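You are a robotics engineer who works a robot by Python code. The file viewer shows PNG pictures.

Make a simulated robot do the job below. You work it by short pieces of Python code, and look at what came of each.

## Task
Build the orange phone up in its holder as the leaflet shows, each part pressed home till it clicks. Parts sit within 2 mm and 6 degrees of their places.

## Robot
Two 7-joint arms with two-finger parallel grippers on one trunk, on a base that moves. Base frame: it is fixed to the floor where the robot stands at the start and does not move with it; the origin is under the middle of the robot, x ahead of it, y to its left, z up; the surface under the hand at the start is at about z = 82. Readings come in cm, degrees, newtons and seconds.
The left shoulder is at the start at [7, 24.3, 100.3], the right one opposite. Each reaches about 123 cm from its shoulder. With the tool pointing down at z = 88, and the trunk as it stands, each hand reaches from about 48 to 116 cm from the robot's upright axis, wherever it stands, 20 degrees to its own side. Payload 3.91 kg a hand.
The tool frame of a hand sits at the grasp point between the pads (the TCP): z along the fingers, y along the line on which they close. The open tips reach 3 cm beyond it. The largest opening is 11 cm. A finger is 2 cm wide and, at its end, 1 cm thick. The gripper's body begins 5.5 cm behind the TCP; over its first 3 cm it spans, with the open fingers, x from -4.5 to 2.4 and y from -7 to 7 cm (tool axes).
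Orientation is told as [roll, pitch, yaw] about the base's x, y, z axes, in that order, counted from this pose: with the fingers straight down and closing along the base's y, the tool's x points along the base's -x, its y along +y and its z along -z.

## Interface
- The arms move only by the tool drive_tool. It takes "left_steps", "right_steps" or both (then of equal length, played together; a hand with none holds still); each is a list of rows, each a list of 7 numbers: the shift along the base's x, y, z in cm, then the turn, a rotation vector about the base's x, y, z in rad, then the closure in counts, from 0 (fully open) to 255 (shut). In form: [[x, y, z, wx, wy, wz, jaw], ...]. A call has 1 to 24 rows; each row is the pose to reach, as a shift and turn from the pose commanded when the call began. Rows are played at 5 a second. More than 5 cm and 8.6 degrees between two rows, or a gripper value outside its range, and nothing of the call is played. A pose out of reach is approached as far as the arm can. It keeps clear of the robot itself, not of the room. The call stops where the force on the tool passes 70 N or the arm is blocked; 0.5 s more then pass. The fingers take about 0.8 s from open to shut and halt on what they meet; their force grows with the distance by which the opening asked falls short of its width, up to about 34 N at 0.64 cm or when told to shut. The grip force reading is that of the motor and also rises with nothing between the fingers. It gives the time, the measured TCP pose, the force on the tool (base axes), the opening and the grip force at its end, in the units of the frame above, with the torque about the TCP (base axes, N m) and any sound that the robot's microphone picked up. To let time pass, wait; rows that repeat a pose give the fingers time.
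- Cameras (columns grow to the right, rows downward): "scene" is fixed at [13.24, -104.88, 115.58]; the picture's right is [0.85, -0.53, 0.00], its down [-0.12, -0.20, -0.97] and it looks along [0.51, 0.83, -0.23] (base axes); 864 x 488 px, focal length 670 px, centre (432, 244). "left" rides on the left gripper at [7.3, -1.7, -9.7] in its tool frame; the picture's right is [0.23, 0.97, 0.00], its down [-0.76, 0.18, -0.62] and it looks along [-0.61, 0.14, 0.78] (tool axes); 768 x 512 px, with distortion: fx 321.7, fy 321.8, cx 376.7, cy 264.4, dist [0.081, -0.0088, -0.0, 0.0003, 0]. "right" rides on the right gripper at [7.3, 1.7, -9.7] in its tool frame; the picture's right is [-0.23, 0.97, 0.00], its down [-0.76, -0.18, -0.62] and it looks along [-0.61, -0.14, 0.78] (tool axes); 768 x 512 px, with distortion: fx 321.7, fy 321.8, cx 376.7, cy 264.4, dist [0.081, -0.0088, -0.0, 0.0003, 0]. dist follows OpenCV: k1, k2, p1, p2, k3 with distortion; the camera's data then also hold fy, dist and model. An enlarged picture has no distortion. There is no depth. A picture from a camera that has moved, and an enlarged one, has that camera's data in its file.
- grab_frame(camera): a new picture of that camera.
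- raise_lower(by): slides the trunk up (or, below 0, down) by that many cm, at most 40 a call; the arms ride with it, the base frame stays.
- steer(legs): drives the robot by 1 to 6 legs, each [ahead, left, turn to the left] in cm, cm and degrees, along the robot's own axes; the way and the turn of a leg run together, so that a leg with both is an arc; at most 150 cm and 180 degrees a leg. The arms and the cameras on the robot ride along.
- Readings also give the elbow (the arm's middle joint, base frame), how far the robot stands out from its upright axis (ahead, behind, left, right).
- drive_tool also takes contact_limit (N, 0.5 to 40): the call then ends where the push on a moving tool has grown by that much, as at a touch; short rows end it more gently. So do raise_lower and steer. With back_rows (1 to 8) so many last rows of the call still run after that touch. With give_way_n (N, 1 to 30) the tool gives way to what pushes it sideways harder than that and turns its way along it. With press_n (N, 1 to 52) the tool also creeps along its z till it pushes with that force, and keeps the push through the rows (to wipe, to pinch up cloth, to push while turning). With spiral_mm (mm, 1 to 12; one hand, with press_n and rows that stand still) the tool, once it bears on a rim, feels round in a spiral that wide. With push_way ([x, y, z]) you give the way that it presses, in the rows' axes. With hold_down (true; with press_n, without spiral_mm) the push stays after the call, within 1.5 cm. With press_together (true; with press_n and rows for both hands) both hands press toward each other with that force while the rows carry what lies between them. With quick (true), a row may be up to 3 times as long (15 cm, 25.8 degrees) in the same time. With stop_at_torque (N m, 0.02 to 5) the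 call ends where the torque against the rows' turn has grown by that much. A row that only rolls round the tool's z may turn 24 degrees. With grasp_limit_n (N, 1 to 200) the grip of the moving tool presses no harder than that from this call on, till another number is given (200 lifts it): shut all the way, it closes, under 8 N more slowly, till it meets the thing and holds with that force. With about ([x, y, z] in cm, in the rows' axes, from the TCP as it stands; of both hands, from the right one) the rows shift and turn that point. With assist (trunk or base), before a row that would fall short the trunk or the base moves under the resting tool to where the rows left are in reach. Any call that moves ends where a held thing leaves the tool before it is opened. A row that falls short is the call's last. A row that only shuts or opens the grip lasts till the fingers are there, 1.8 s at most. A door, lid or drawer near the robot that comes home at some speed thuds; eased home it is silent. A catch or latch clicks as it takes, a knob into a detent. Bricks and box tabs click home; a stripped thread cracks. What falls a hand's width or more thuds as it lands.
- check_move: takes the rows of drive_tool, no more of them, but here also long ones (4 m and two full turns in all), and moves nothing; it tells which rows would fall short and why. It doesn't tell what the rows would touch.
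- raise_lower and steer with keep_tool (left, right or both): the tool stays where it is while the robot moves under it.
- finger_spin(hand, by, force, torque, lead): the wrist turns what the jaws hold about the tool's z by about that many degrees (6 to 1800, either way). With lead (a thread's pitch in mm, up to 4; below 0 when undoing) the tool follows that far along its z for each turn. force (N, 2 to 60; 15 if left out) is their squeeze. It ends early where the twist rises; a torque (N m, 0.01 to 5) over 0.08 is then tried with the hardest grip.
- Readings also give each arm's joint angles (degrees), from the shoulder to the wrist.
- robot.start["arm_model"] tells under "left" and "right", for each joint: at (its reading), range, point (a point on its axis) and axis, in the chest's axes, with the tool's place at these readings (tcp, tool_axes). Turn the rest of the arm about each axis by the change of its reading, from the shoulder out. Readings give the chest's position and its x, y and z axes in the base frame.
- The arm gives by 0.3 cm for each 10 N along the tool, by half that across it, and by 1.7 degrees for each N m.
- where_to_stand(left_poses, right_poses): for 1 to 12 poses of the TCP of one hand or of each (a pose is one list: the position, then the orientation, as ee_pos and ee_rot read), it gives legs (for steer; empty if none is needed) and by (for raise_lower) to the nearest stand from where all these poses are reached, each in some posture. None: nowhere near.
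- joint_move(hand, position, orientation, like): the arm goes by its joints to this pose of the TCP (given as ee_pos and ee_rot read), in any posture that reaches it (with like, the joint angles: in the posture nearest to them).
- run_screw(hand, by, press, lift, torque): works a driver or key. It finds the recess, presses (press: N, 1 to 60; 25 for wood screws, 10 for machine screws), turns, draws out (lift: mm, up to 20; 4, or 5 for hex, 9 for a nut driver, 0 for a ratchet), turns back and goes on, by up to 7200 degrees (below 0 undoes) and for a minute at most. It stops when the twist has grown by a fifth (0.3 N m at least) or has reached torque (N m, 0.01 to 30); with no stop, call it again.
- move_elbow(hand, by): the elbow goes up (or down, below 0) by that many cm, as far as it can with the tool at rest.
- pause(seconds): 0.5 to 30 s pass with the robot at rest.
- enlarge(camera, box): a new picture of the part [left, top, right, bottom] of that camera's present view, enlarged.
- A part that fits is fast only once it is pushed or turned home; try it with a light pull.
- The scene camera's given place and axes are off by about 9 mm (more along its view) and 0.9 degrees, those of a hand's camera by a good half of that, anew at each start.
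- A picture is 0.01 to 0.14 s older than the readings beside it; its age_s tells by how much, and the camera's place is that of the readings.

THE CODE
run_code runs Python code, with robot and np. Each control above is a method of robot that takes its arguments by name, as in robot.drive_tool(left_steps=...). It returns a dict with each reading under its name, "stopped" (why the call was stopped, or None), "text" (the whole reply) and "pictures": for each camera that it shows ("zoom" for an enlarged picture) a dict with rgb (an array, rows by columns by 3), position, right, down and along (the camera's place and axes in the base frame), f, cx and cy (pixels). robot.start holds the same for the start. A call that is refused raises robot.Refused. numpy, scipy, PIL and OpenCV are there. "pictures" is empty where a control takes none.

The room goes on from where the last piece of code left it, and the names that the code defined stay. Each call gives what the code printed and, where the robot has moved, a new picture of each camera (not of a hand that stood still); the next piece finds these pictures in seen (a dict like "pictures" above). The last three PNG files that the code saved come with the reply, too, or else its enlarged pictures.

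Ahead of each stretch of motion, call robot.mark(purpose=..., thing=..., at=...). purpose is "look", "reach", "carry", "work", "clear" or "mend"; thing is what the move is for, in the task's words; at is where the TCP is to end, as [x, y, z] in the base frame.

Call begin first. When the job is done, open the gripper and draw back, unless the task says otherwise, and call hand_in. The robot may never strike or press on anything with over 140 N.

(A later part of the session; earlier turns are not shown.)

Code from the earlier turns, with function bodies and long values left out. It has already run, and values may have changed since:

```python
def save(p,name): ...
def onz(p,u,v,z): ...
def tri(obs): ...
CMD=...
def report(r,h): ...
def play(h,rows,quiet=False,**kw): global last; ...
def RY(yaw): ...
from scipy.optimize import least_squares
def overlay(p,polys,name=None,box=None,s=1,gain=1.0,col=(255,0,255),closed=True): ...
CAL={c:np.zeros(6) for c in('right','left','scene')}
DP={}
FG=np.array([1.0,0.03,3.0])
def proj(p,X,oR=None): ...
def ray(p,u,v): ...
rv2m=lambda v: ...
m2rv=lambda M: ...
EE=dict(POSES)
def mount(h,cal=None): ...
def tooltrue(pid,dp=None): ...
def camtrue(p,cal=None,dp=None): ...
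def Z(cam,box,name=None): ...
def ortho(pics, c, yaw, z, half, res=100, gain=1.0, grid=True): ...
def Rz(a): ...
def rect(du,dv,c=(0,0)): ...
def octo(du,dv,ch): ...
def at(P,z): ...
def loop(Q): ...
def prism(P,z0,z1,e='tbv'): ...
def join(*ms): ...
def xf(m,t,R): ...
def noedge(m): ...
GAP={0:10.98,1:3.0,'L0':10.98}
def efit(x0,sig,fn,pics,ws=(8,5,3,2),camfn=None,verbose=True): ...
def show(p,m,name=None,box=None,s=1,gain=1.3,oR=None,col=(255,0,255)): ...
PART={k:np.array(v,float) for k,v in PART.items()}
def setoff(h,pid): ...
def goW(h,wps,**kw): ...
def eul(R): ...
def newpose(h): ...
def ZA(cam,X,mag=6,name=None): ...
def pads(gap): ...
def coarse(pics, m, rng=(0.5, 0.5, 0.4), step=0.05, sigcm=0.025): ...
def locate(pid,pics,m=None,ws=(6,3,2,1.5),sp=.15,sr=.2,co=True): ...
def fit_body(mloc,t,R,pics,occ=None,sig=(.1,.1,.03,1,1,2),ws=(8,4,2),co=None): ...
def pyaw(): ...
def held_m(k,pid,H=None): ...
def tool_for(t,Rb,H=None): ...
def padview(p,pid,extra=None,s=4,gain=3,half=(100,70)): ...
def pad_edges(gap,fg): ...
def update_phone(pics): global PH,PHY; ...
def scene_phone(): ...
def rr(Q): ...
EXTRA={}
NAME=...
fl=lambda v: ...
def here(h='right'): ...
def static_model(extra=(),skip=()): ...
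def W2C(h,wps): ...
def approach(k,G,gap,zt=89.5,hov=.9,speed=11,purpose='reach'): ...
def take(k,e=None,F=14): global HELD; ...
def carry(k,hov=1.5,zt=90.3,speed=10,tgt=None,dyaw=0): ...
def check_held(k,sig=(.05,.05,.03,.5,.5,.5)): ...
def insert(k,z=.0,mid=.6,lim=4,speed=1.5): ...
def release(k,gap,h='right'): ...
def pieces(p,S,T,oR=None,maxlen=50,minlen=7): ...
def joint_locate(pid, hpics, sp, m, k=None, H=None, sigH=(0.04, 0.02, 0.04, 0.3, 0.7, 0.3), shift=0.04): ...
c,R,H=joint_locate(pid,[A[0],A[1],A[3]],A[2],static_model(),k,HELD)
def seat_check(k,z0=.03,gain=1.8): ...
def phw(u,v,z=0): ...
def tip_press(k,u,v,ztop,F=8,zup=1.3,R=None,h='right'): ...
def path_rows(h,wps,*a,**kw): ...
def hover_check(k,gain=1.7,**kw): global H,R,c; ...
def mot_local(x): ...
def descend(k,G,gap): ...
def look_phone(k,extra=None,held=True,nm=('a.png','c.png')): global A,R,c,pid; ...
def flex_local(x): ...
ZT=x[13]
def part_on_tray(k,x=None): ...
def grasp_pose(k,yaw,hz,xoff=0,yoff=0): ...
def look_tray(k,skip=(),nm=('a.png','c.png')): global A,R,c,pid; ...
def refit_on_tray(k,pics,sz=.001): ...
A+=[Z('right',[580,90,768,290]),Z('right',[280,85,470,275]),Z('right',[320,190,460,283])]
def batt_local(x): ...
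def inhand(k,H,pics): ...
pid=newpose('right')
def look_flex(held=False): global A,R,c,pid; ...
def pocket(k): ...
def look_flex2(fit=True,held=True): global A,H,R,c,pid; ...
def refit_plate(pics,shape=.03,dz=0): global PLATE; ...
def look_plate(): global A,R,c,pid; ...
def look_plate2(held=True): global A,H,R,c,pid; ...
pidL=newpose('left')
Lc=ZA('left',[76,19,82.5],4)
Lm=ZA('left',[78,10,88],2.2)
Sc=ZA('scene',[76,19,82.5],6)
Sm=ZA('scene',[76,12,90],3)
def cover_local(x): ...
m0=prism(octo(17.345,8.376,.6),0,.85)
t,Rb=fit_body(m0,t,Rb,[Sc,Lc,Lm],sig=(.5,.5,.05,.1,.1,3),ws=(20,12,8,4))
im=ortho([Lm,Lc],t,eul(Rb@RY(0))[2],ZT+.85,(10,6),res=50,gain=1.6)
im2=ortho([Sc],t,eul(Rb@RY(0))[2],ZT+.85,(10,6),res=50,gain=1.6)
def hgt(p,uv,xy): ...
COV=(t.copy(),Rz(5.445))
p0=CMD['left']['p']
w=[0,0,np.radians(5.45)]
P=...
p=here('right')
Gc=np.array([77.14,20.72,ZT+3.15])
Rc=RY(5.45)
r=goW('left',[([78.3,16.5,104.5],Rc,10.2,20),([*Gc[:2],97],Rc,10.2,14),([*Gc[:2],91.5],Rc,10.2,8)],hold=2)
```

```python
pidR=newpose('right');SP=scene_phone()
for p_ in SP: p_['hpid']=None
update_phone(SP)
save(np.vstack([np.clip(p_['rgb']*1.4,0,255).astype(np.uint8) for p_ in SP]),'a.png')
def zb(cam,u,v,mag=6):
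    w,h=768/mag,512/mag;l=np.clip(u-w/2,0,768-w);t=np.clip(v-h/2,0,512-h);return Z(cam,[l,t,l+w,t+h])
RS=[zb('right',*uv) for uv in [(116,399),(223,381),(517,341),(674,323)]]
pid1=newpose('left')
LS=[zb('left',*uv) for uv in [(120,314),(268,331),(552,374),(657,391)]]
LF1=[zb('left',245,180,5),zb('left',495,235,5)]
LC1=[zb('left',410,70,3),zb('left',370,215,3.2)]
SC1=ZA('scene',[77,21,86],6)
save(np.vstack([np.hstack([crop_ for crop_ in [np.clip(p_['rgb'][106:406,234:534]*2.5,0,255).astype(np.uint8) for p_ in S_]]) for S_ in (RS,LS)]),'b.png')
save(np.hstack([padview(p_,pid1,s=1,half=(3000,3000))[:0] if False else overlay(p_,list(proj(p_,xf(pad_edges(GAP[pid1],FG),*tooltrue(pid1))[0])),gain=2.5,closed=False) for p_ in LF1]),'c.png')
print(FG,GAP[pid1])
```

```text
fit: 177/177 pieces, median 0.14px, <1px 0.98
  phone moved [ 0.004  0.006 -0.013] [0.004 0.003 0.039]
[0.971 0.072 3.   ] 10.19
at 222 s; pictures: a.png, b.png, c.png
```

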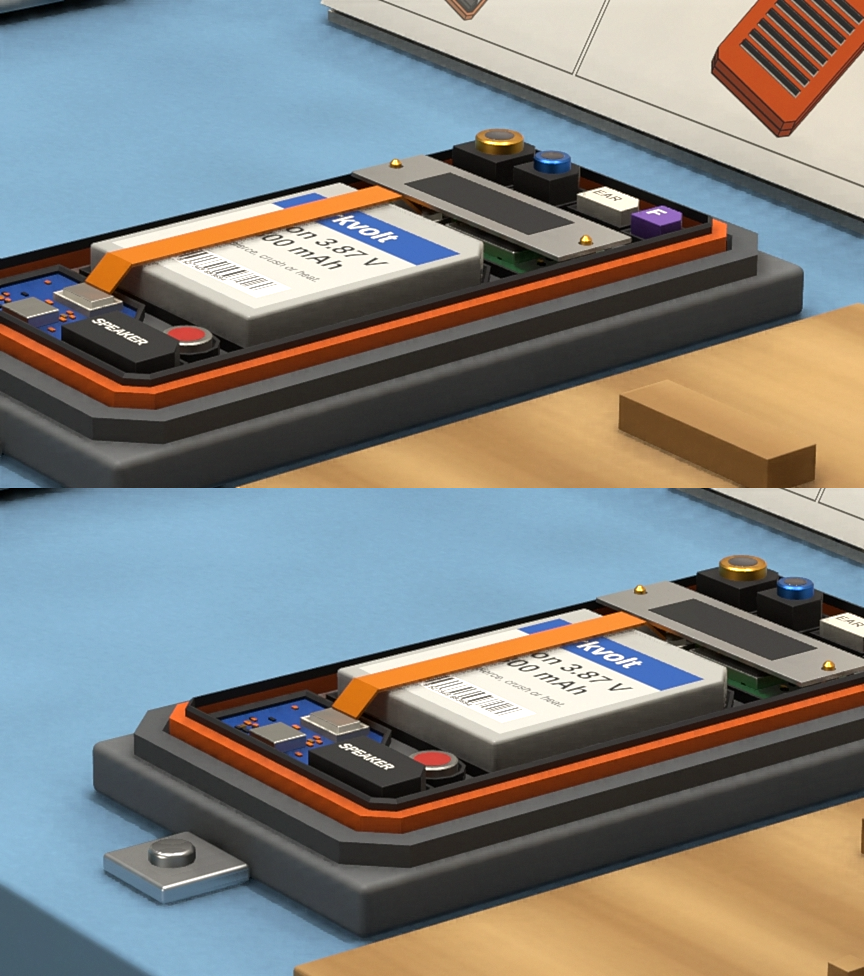

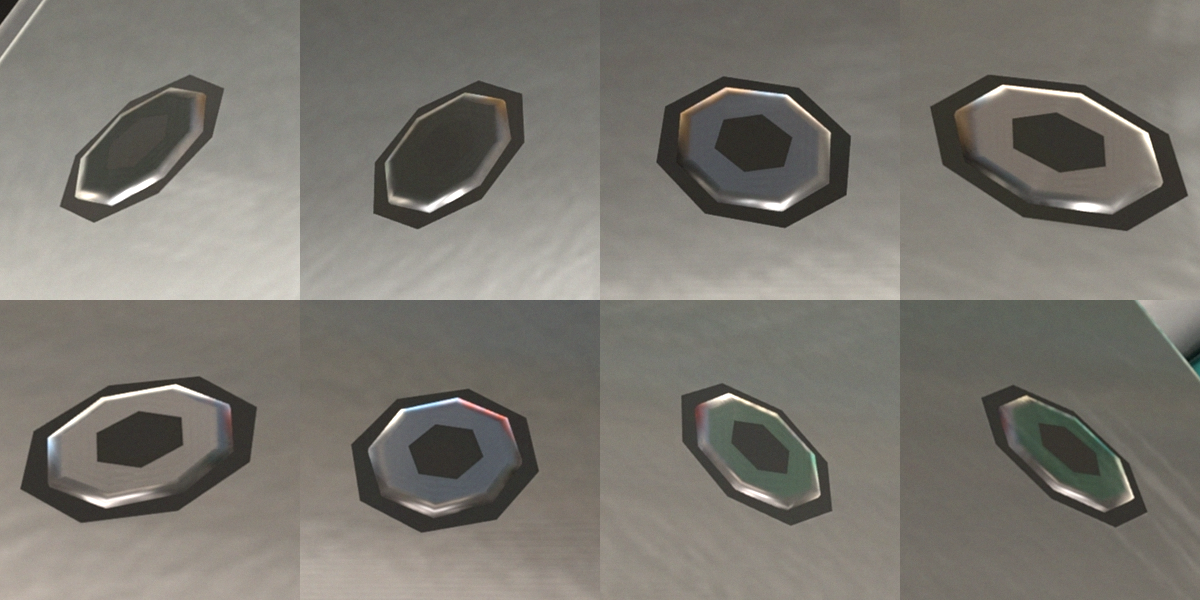

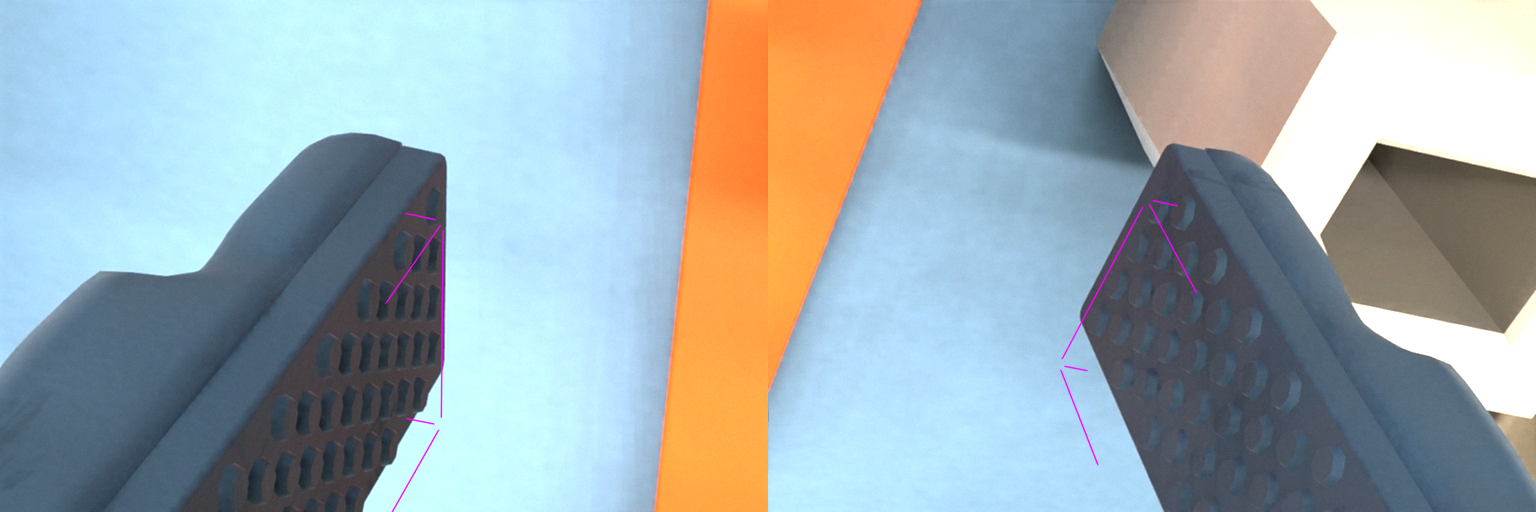

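```python
ur=[(142.5,148.5),(449-300,155),(753.5-600,152),(1059-900,152.5)];ul=[(139,449-300),(445-300,460.5-300),(756.5-600,454-300),(1064-900,456-300)]
tR,MR=mount('right');SCW=[]
for p_,(u,v) in zip(RS,ur):
    o,d=ray(p_,u+234,v+106);c_,R_=tooltrue(pidR);o=R_.T@(o-c_);d=R_.T@d;SCW.append(o+d*(2.4-o[0])/d[0])
SCW=np.array(SCW);print(SCW)
g=GAP[pid1]/2+FG[1]
obs=[(p_,(u+234,v+106),X) for p_,(u,v),X in zip(LS,ul,SCW)]+[(LF1[0],(445,156),(FG[0],-g,3)),(LF1[0],(444,366),(-FG[0],-g,3)),(LF1[1],(1170-768,142),(FG[0],g,3)),(LF1[1],(1079-768,316),(-FG[0],g,3))]
c_,R_=tooltrue(pid1)
def res(x): return np.r_[np.concatenate([(proj(p_,c_+R_@np.array(X),camtrue(p_,x))-uv)/2 for p_,uv,X in obs]),x/np.r_[[.01]*3,[.5]*3]]
s=least_squares(res,np.zeros(6));print(s.x,np.round(2*s.fun[:16],1))
CAL['left']=s.x
def cover_local(x):
    L,W,ch,h=x[3:7];O=octo(L,W,ch);m=prism(O,0,h,'tbv')
    S=[m[0],loop(at(rect(x[9],x[10],x[7:9]),h+.002))]
    for i in range(8): S.append(loop(at(rect(x[13],x[14],(x[11]-i*x[12],0)),h+x[15])))
    return np.concatenate(S),m[1]
xc=np.array([77.14,20.72,5.45,17.345,8.376,.6,.88,7.17,1.73,1.6,3.4,-.33,.9,.5,6.0,.01])
m=xf(cover_local(xc),[*xc[:2],ZT],Rz(xc[2]))
save(np.vstack([show(p_,m) for p_ in LC1]),'a.png');save(show(Lc,m),'b.png');save(padview(SC1,pid1,m,s=2,gain=1.8,half=(300,230)),'c.png')
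```

```text
[[ 2.4   -4.471 -6.46 ]
 [ 2.4   -2.443 -6.462]
 [ 2.4    2.483 -6.465]
 [ 2.4    4.514 -6.467]]
[ 0.005 -0.     0.004 -0.1    0.544  0.259] [ 4.  -1.  -2.8 -1.2 -2.5  0.8  3.8  2.7 -1.8 -0.9 -2.4  2.7 -2.7 -2.  -1.7 -2.4]
Traceback (most recent call last):
  File "code109", line 19, in <module>
    save(np.vstack([show(p_,m) for p_ in LC1]),'a.png');save(show(Lc,m),'b.png');save(padview(SC1,pid1,m,s=2,gain=1.8,half=(300,230)),'c.png')
                                                                                      ~~~~~~~^^^^^^^^^^^^^^^^^^^^^^^^^^^^^^^^^^^^^^^^
  File "code32", line 8, in padview
    return overlay(p,L,box=(u-half[0],v-half[1],u+half[0],v+half[1]),s=s,gain=gain,closed=False)
  File "code12", line 30, in overlay
    c=crop(p,box,s,gain=gain).copy()
      ~~~~^^^^^^^^^^^^^^^^^^^
  File "code8", line 18, in crop
    c=cv2.resize(im[t:b,l:r],None,fx=s,fy=s,interpolation=cv2.INTER_CUBIC)
cv2.error: OpenCV(4.12.0) /io/opencv/modules/imgproc/src/resize.cpp:4208: error: (-215:Assertion failed) !ssize.empty() in function 'resize'
at 222 s; pictures: a.png, b.png
```

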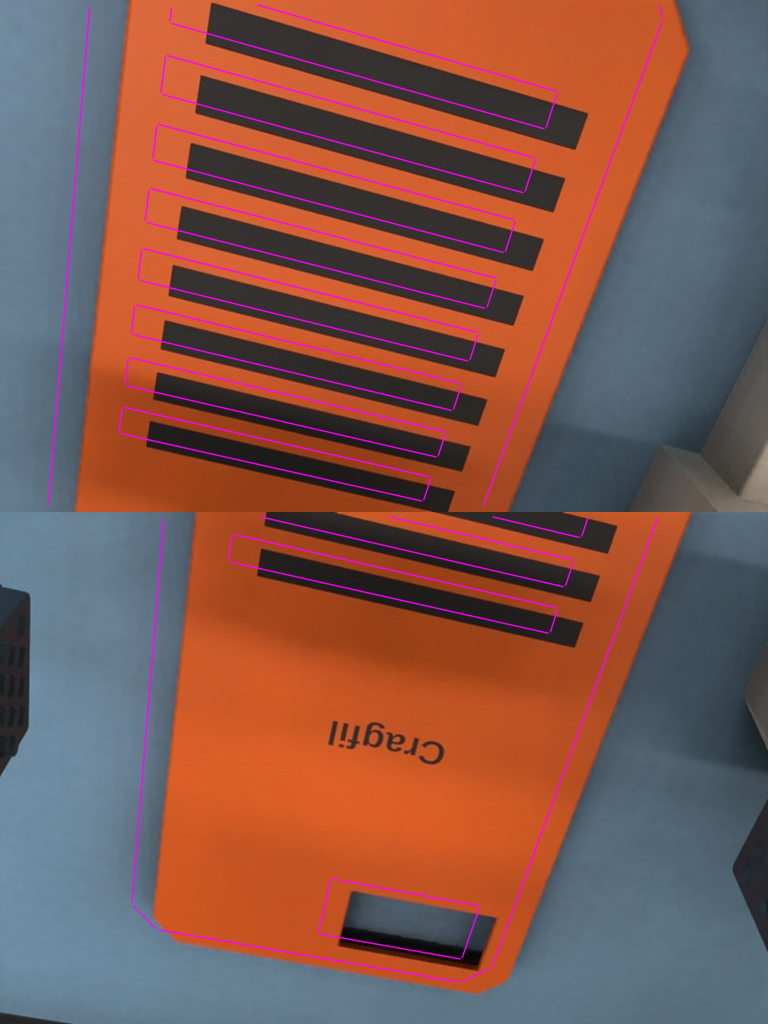

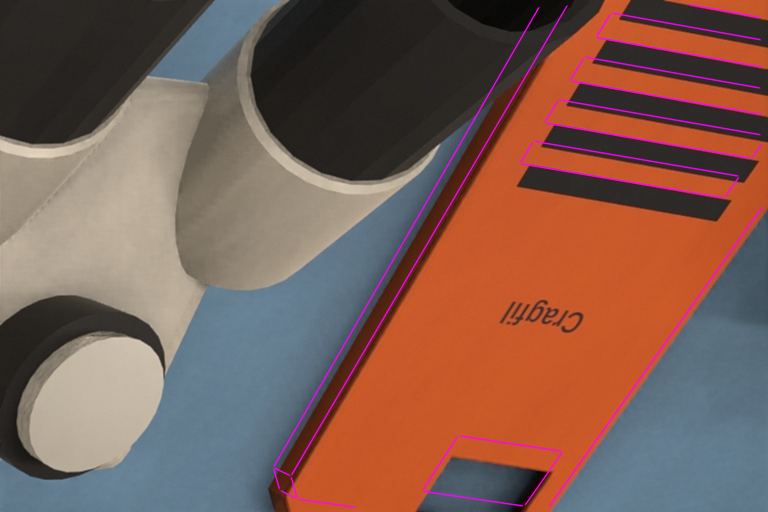

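```python
t,Rb=fit_body(cover_local(xc),[*xc[:2],ZT],Rz(xc[2]),LC1,sig=(.3,.3,.3,.5,.5,2),ws=(8,4,2),co=(.9,.9,.3))
# joint: shape + separate small pose offsets for the other views
x0=np.r_[t[:2],eul(Rb@RY(0))[2],xc[3:],t[2],0,0,np.zeros(6)]
sig=np.r_[.2,.2,1,.01,.005,.05,.1,.1,.1,.1,.1,.1,.02,.05,.1,.01,.2,.3,.3,[.6]*6]
def fn(x): return xf(cover_local(x),[x[0],x[1],x[16]],rv2m(np.radians([x[17],x[18],0]))@Rz(x[2]))
def cf(p,x):
    o,R=camtrue(p)
    if p['cam']=='scene': return o+x[19:22],R
    if p['pid']==pidL: return o+x[22:25],R
    return o,R
x0[19:22]=-coarse([Sc],fn(x0),rng=(.9,.9,0),step=.05)[0];x0[22:25]=-coarse([Lc,Lm],fn(x0),rng=(.8,.8,0),step=.05)[0];print(x0[19:])
Sc['hpid']=None
x,sd=efit(x0,sig,fn,LC1+[Sc,Lc,Lm],ws=(8,5,3,2),camfn=cf)
print(np.round(x,3));print(np.round(sd,3))
xc=x[:16].copy();xfit=x
save(np.vstack([show(p_,fn(x)) for p_ in LC1]),'a.png');save(show(Sc,fn(x),oR=cf(Sc,x),box=(150,150,720,320),s=2,gain=2),'b.png')
c,R=tooltrue(pid1);print('tool',c,eul(R),EE[pid1][0]);print('cover in tool',R.T@([x[0],x[1],x[16]]-c))
save(overlay(SC1,list(proj(SC1,xf(pads(GAP[pid1]),c,R)[0],cf(SC1,x))),gain=2,closed=False),'c.png')
```

```text
fit: 232/232 pieces, median 0.16px, <1px 0.96
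  body [77.242 21.26  82.01 ] [-0.286 -0.626  5.131] sd [0.002 0.002 0.005 0.115 0.047 0.024]
[ 0.25  0.45 -0.   -0.4   0.3  -0.  ]
  fit: 477/485 pieces, median 0.09px, <1px 0.98
[77.349 21.269  5.146 17.349  8.374  0.582  0.892  7.148  1.723  1.622  3.348 -0.45   0.9    0.499  5.998  0.033 81.966 -0.157 -0.005  0.299  0.391
 -0.028 -0.375  0.107  0.184]
[0.01  0.003 0.017 0.009 0.005 0.012 0.008 0.009 0.009 0.013 0.016 0.008 0.001 0.001 0.007 0.006 0.015 0.055 0.038 0.113 0.246 0.06  0.008 0.034
 0.034]
tool [76.803 20.98  91.618] [-0.193 -0.105  5.294] [76.93 21.05 91.54]
cover in tool [-0.553  0.269  9.652]
at 222 s; pictures: a.png, b.png, c.png
```

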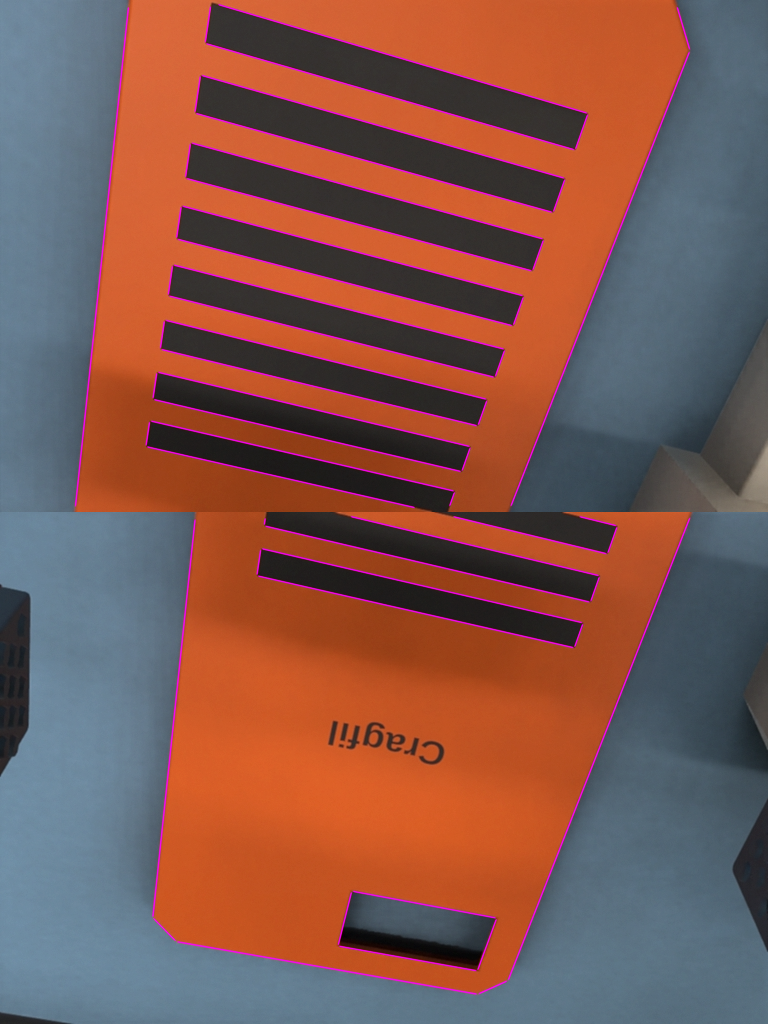

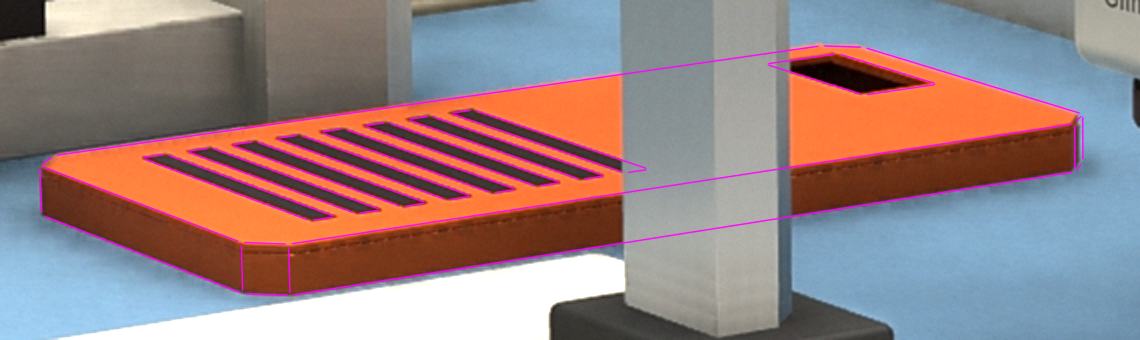

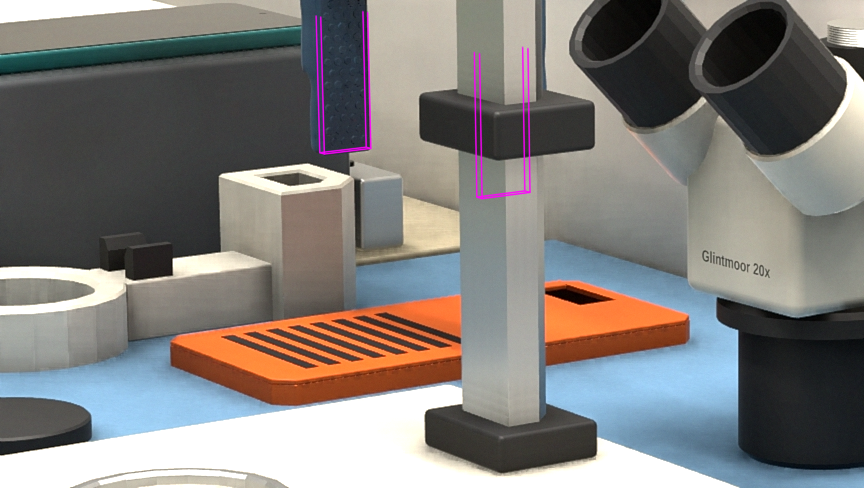

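```python
COV=(np.array([x[0],x[1],ZT]),Rz(x[2]));toc=lambda X:(X-COV[0])@COV[1]
b=onz(LF1[1],1099-768,50,ZT);print('bottom corner',toc(b),'top',toc(hgt(LF1[1],(1335-768,33),onz(LF1[1],1335-768,33,87)[:2])))
LB=zb('left',540,205,3);save(np.clip(LB['rgb']*1.5,0,255).astype(np.uint8),'a.png')
c_,R_=tooltrue(pid1)
for uv in [(100,272),(200,272),(320,140),(0,365)]:
    o,d=ray(LF1[0],*uv);o=R_.T@(o-c_);d=R_.T@d;print(uv,o+d*(1-o[0])/d[0],GAP[pid1]/2)
save(np.hstack([ortho([LB],COV[0]+COV[1]@[0,7,0],x[2],z_,(5,5),res=50,gain=1.5) for z_ in (ZT,87)]),'b.png')
```

```text
bottom corner [0.396 6.971 0.   ] top [-2.272  6.809  5.032]
(100, 272) [ 1.    -6.52   0.065] 5.095
(200, 272) [ 1.    -6.002  0.322] 5.095
(320, 140) [ 1.    -6.028  2.729] 5.095
(0, 365) [ 1.    -6.53  -1.218] 5.095
at 222 s; pictures: a.png, b.png
```

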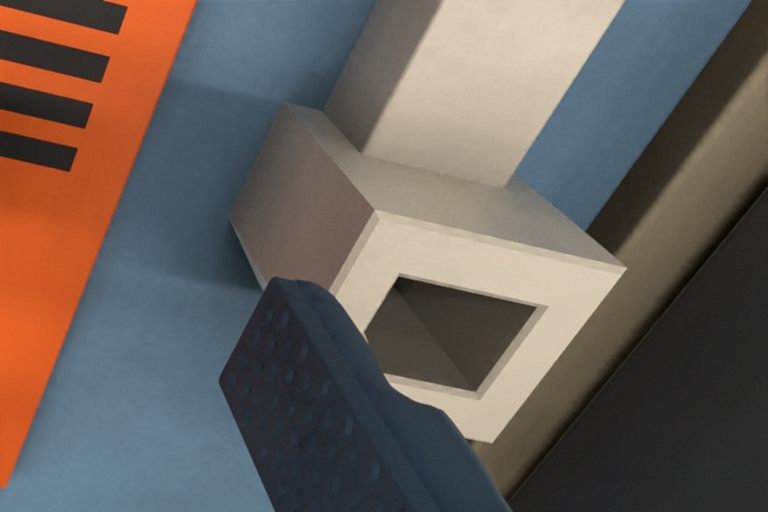

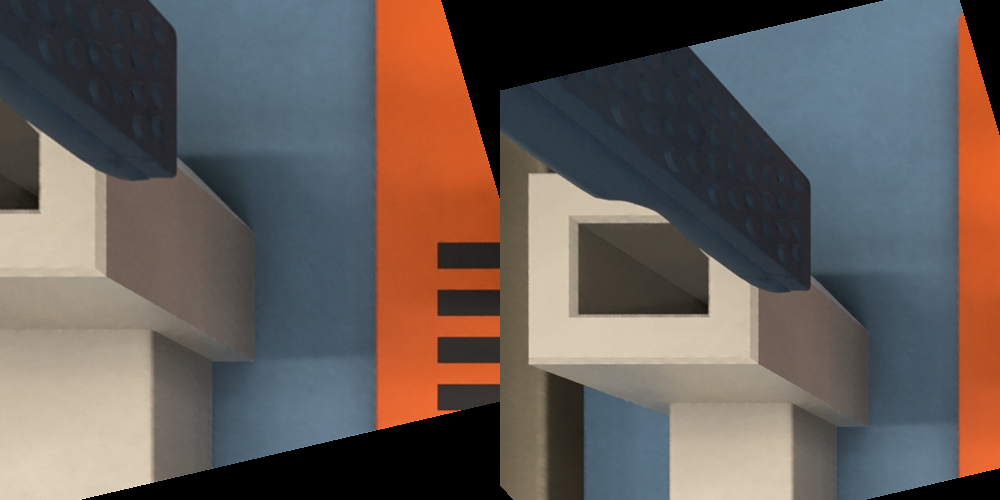

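```python
PART['cover']=xc;EXTRA['cover']=cover_local;k='cover'
setoff('left',pid1)
Gc=COV[0]+[0,0,3.15];Rc=RY(x[2])
robot.mark(purpose='reach',thing=NAME[k],at=fl(Gc))
r=goW('left',[([*Gc[:2],90.8],Rc,9.4,2.5),(Gc+[0,0,1.4],Rc,9.4,5)],hold=1)
def look_cover():
    global pid,A,c,R
    pid=newpose('left');A=[ZA('left',COV[0]+COV[1]@[-3,0,.9],2.2),ZA('left',COV[0]+COV[1]@[4,0,.9],2.6),ZA('scene',COV[0]+[0,0,2],6)]
    m=xf(cover_local(xc),*COV);c,R=locate(pid,A[:2],m);setoff('left',pid)
    print('tip in cover',toc(c+R@[0,0,3]))
    save(np.vstack([show(p_,join(m,xf(pad_edges(GAP[pid],FG),c,R))) for p_ in A[:2]]),'a.png');save(overlay(A[2],list(proj(A[2],xf(pads(GAP[pid]),c,R)[0],cf(A[2],xfit))),gain=2,closed=False),'c.png')
look_cover()
```

```text
off [ 0.239 -0.125 -0.21 ] [0.22  0.046 0.165]
{'time_s': 224.8, 'stopped': None, 'ee_pos': [77.57, 21.24, 86.44], 'ee_rot': [-0.1, 0.0, 5.5], 'wrist_force': [0.2, -0.1, 0.1], 'ft_torque': [0.02, -0.02, 0.03], 'finger_gap': 9.43, 'finger_force': 0.0}
    left joints allow a turn about the tool's z of : [50.0, -290.0]
  fit: 185/185 pieces, median 0.04px, <1px 1.00
  tool [77.495 21.173 86.455] [ 0.12  -0.003  5.298] | -cam [ 0.08  -0.008  0.053] [ 0.2   -0.028 -0.028] | -ee [-0.075 -0.067  0.015] [ 0.219  0.018 -0.202]
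  off [ 0.093 -0.03  -0.146] [0.1   0.038 0.013]
tip in cover [ 0.137 -0.102  1.486]
at 225 s; pictures: scene, left, a.png, c.png
```

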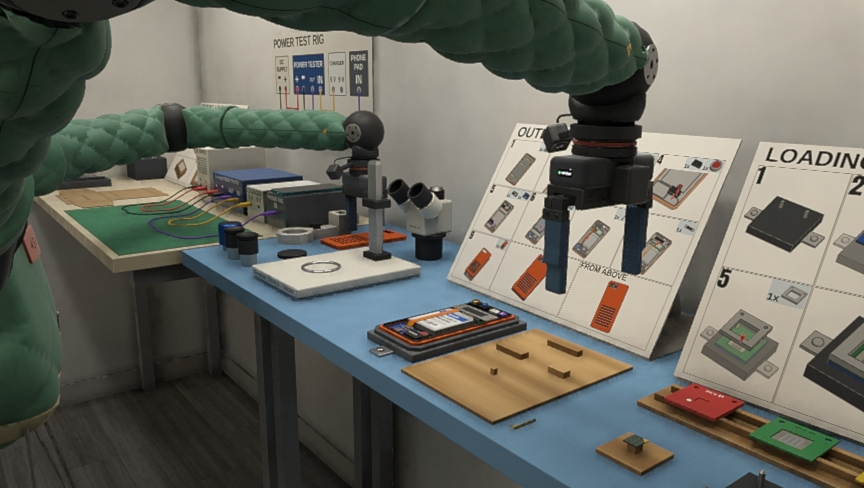

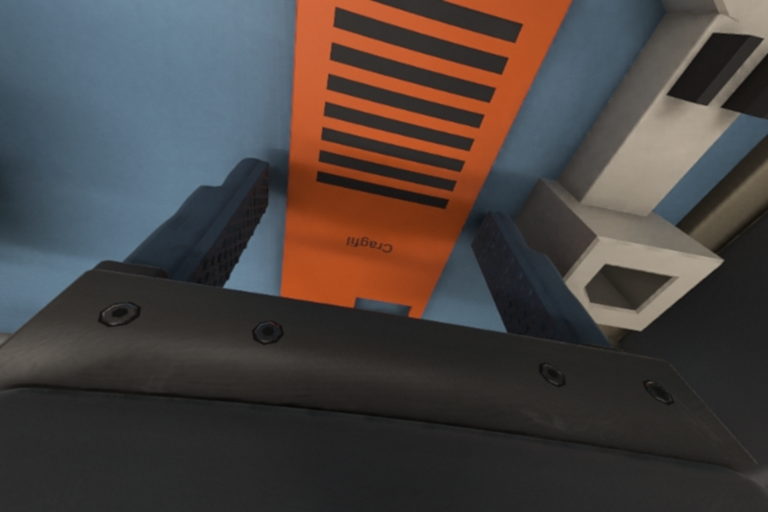

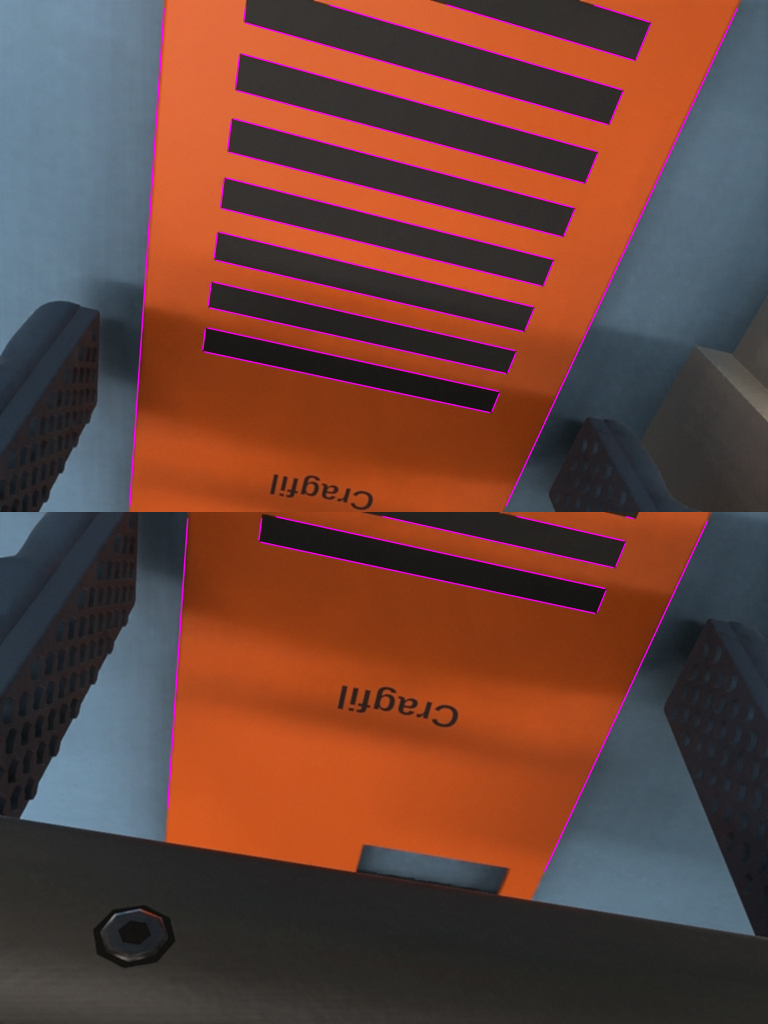

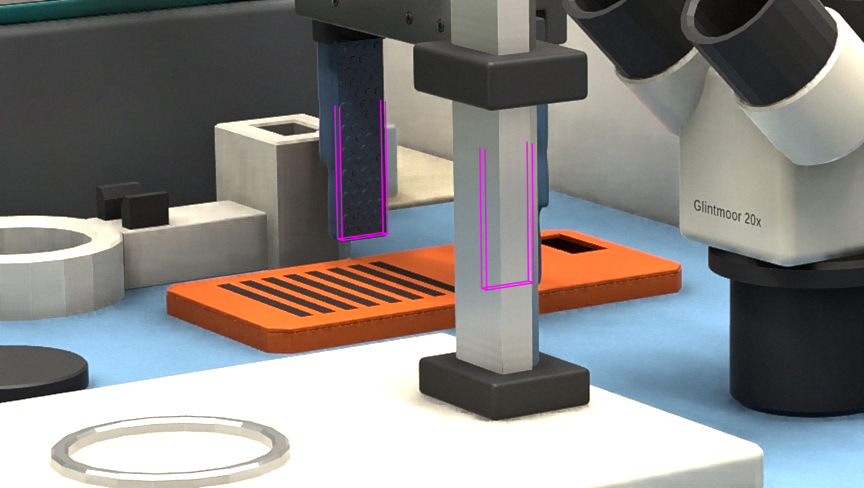

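```python
Gc=COV[0]+[-.05,0,3.2]
r=goW('left',[(Gc,Rc,None)],speed=2,hold=2,contact_limit=4)
look_cover()
e=toc(c+R@[0,0,3])
if not r['stopped'] and abs(e[1])<.2 and .05<e[2]<.35:
    r=play('left',[[0,0,0,0,0,0,255]]*2,grasp_limit_n=20)
    pid=newpose('left');DP[pid]=DP[pid-1].copy();c,R=tooltrue(pid)
    A=[ZA('left',COV[0]+COV[1]@[-3,0,.9],2.0),ZA('left',COV[0]+COV[1]@[3,0,.9],2.4),ZA('scene',COV[0]+[0,0,2],6)]
    t,Rb=fit_body(cover_local(xc),*COV,A[:2],sig=(.2,.2,.2,1,1,1),ws=(6,3,2),co=(.3,.3,.2))
    HELD=(R.T@(t-c),R.T@Rb);print(HELD[0],np.degrees(m2rv(RY(0)@HELD[1])))
    save(np.vstack([show(p_,xf(cover_local(xc),t,Rb)) for p_ in A[:2]]),'a.png');save(np.clip(A[2]['rgb']*1.8,0,255).astype(np.uint8),'c.png')
```

```text
{'time_s': 226.5, 'stopped': None, 'ee_pos': [77.22, 21.31, 85.2], 'ee_rot': [-0.1, 0.0, 5.5], 'wrist_force': [0.1, 0.9, 0.3], 'ft_torque': [0.01, -0.07, 0.02], 'finger_gap': 9.43, 'finger_force': 0.0}
    left_mean force : [0.1, 0.05, 0.22]
    right_mean force : [0.17, 0.02, 0.11]
    left joints allow a turn about the tool's z of : [50.0, -290.0]
  fit: 197/197 pieces, median 0.08px, <1px 1.00
  tool [77.231 21.301 85.231] [ 0.145 -0.024  5.291] | -cam [-0.084 -0.037 -0.062] [0.161 0.1   0.086] | -ee [ 0.011 -0.009  0.031] [ 0.246 -0.001 -0.209]
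  off [ 0.161 -0.062 -0.209] [-0.047  0.049 -0.132]
tip in cover [-0.114  0.051  0.262]
{'time_s': 227.7, 'stopped': None, 'ee_pos': [77.37, 21.37, 85.22], 'ee_rot': [0.0, 0.1, 5.4], 'wrist_force': [-0.7, 0.5, 0.6], 'ft_torque': [-0.02, -0.07, -0.02], 'finger_gap': 8.32, 'finger_force': 20.5}
    left_mean force : [0.11, -0.24, 0.32]
    right_mean force : [-0.08, 0.17, 0.17]
    left joints allow a turn about the tool's z of : [50.0, -290.0]
  fit: 205/205 pieces, median 0.06px, <1px 1.00
  body [77.339 21.306 82.095] [-0.067  0.058  5.198] sd [0.002 0.002 0.004 0.1   0.079 0.027]
[-0.104  0.028  3.225] [-0.274 -0.088 -0.166]
at 228 s; pictures: scene, left, a.png, c.png
```

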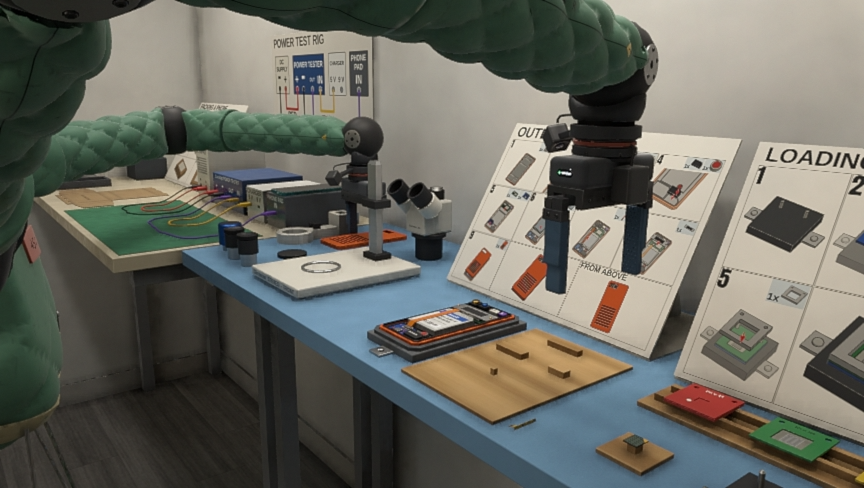

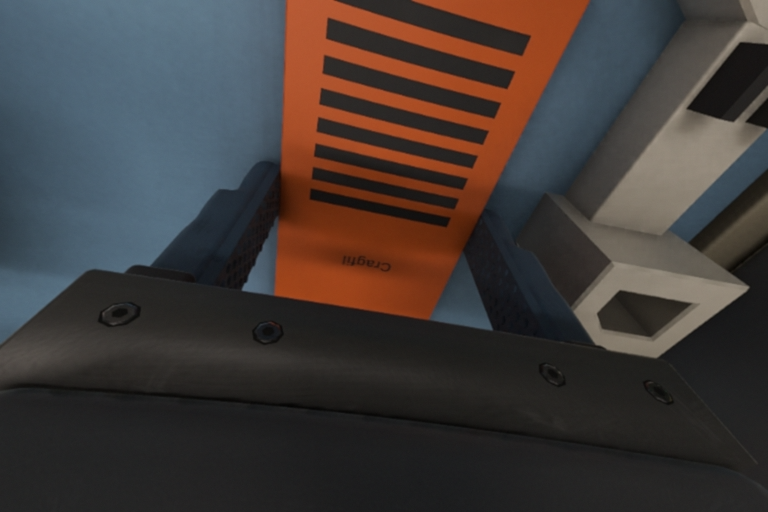

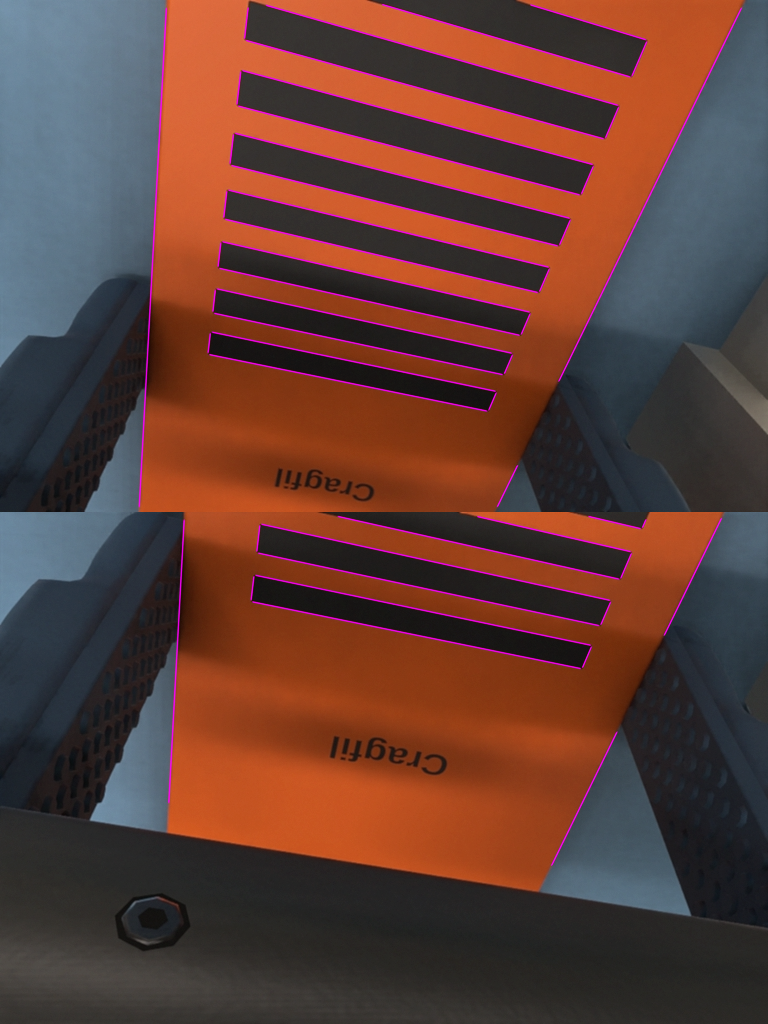

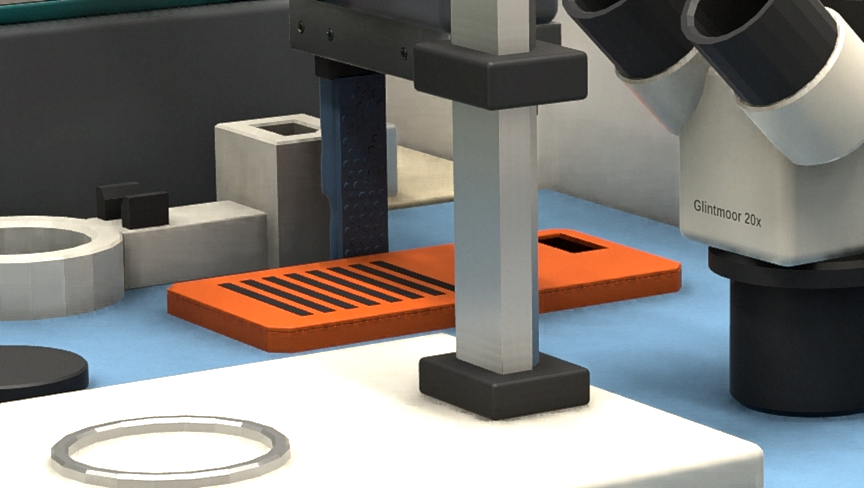

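```python
ct,Rt=tool_for(pocket('cover'),Rz(pyaw()));print(ct,eul(Rt))
robot.mark(purpose='carry',thing=NAME[k],at=fl(ct))
r=robot.raise_lower(by=22);last=r;report(r,'left')
for h in ('left','right'): CMD[h]['p']=CMD[h]['p']+[0,0,22]
print(r['left_elbow'],r['chest position'],r['right_ee_pos'],CMD['left']['p'],CMD['right']['p'])
if not r['stopped'] and 8.1<r['left_finger_gap']<8.5 and r['left_ee_pos'][2]>106.5:
    r=goW('left',[([74.2,9,109.5],Rt,None,16),([67.5,-12,109.5],Rt,None,18),([ct[0],ct[1],98],Rt,None,15),([ct[0],ct[1],94.5],Rt,None,7)],hold=2)
    print(r['left_elbow'],r['left_joint angles'],r['chest position'])
```

```text
[ 62.077 -34.843  87.199] [0.274 0.088 5.69 ]
{'time_s': 230.9, 'stopped': None, 'ee_pos': [77.28, 21.24, 107.06], 'ee_rot': [0.1, 0.2, 5.4], 'wrist_force': [0.1, 0.7, -1.0], 'ft_torque': [-0.02, 0.03, 0.02], 'finger_gap': 8.32, 'finger_force': 20.2}
[45.99, 61.64, 126.8] [1.04, -0.1, 122.29] [65.32, -57.91, 119.79] [ 77.392  21.239 107.022] [ 65.196 -57.95  119.97 ]
{'time_s': 236.8, 'stopped': None, 'ee_pos': [62.19, -34.84, 94.37], 'ee_rot': [0.2, 0.4, 5.4], 'wrist_force': [0.6, 0.1, 0.0], 'ft_torque': [0.0, 0.01, 0.01], 'finger_gap': 8.32, 'finger_force': 20.2}
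    left_mean force : [0.16, 0.28, -0.5]
    right_mean force : [0.24, -0.15, 0.28]
    left joints allow a turn about the tool's z of : [90.0, -250.0]
[60.41, 15.11, 121.73] [90.1, -5.6, -98.6, 87.8, -89.8, 81.2, -81.1] [1.0, -0.8, 122.03]
at 237 s; pictures: scene, right, left
```

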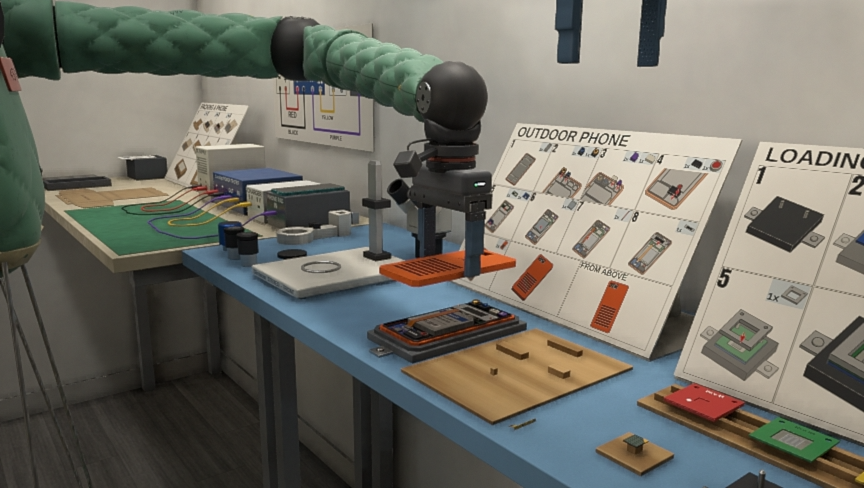

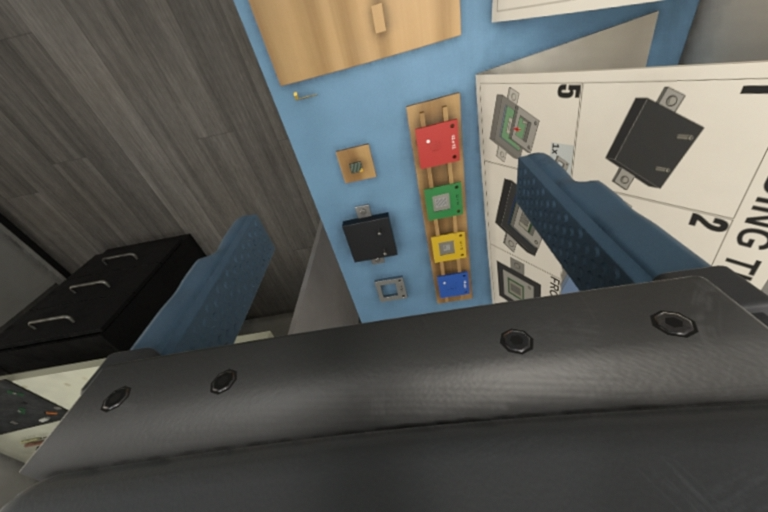

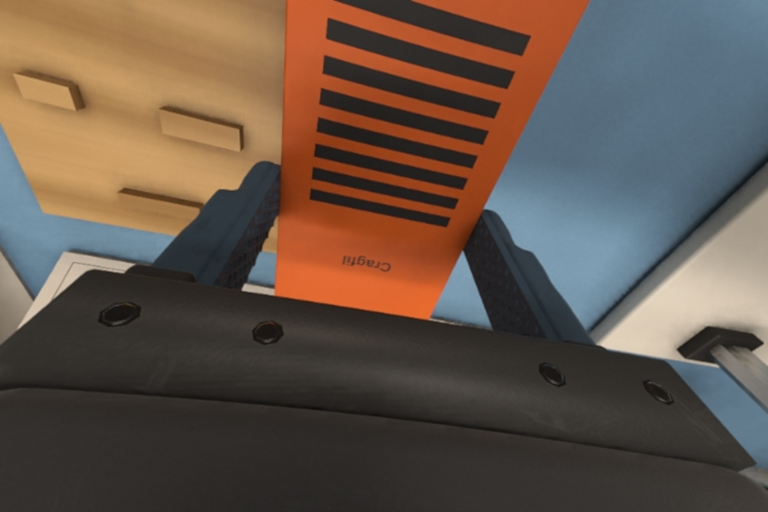

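```python
def look_cov2(sigH=(.03,.03,.03,.5,.5,.2)):
    global pid,A,c,R,H,SS
    pid=newpose('left');pk=pocket('cover');c,R=tooltrue(pid);tc=c+R@HELD[0]
    A=[zb('left',130,110,3),zb('left',250,100,3),zb('left',400,130,2),zb('left',500,130,2.5)]
    zc=(tc[2]+pk[2])/2
    SS=[ZA('scene',[*(pk+Rz(pyaw())@[u,0,0])[:2],zc],6 if tc[2]-pk[2]<4 else 4.5) for u in(2,-2)]
    locate(pid,A,static_model([noedge(held_m('cover',pid))]))
    m=static_model();n0=len(m[0]);ml=cover_local(xc)
    def hold(x): return HELD[0]+x[8:11],rv2m(np.radians(x[11:14]))@HELD[1]
    def fn(x):
        c,R=tooltrue(pid,x[:6]);t,Q=hold(x);return join(m,xf(ml,c+R@t,R@Q))
    def cf(p,x):
        if p['cam']=='scene': o,R=camtrue(p);return o-[x[6],x[7],0],R
        return camtrue(p,None,x[:6])
    x0=np.r_[DP[pid],np.zeros(8)]
    x,sd=efit(x0,[.004]*3+[.15]*3+[.03]*2+list(sigH),fn,A+SS*2,ws=(8,5,3,2,1.5),camfn=cf)
    DP[pid]=x[:6];c,R=tooltrue(pid);H=hold(x);print('  joint',c,eul(R),'d',x[3:6]-x0[3:6],'shift',x[6:8],'inhand',x[8:14]);setoff('left',pid)
    print('cover-seat',(c+R@H[0]-pk)@Rz(pyaw()),np.degrees(m2rv(Rz(pyaw()).T@R@H[1])))
    t,Rb=fit_body(ml,c+R@H[0],R@H[1],SS,occ=m,sig=(.2,.2,.2,1,1,1),ws=(4,2,1.5));print('scene only',(t-pk)@Rz(pyaw()),np.degrees(m2rv(Rz(pyaw()).T@Rb)))
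    save(np.vstack([show(p_,fn(x)) for p_ in (A[1],A[3])]),'a.png');save(show(SS[0],fn(x),oR=cf(SS[0],x),s=1.5,gain=1.6),'c.png')
look_cov2()
LF=Z('scene',[470,200,730,347]);save(LF['rgb'],'b.png')
```

```text
fit: 108/108 pieces, median 0.23px, <1px 0.87
  tool [ 62.005 -34.945  94.365] [0.283 0.09  5.689] | -cam [-0.199 -0.074 -0.136] [ 0.037 -0.115  0.42 ] | -ee [-0.185 -0.105 -0.005] [ 0.112 -0.301  0.289]
  fit: 1830/1844 pieces, median 0.23px, <1px 0.94
  joint [ 62.014 -34.979  94.398] [0.374 0.207 5.753] d [ 0.009 -0.034  0.033] shift [0.004 0.006] inhand [ 0.001 -0.002  0.003 -0.138  0.093 -0.021]
  off [ 0.224  0.074 -0.106] [-0.134 -0.079 -0.194]
cover-seat [-0.084 -0.126  7.195] [0.237 0.212 0.085]
  fit: 218/218 pieces, median 0.28px, <1px 0.95
  body [ 62.119 -34.881  91.159] [0.286 0.236 5.691] sd [0.048 0.073 0.024 0.042 0.034 0.106]
scene only [-0.061 -0.086  7.185] [0.286 0.236 0.167]
at 237 s; pictures: a.png, c.png, b.png
```

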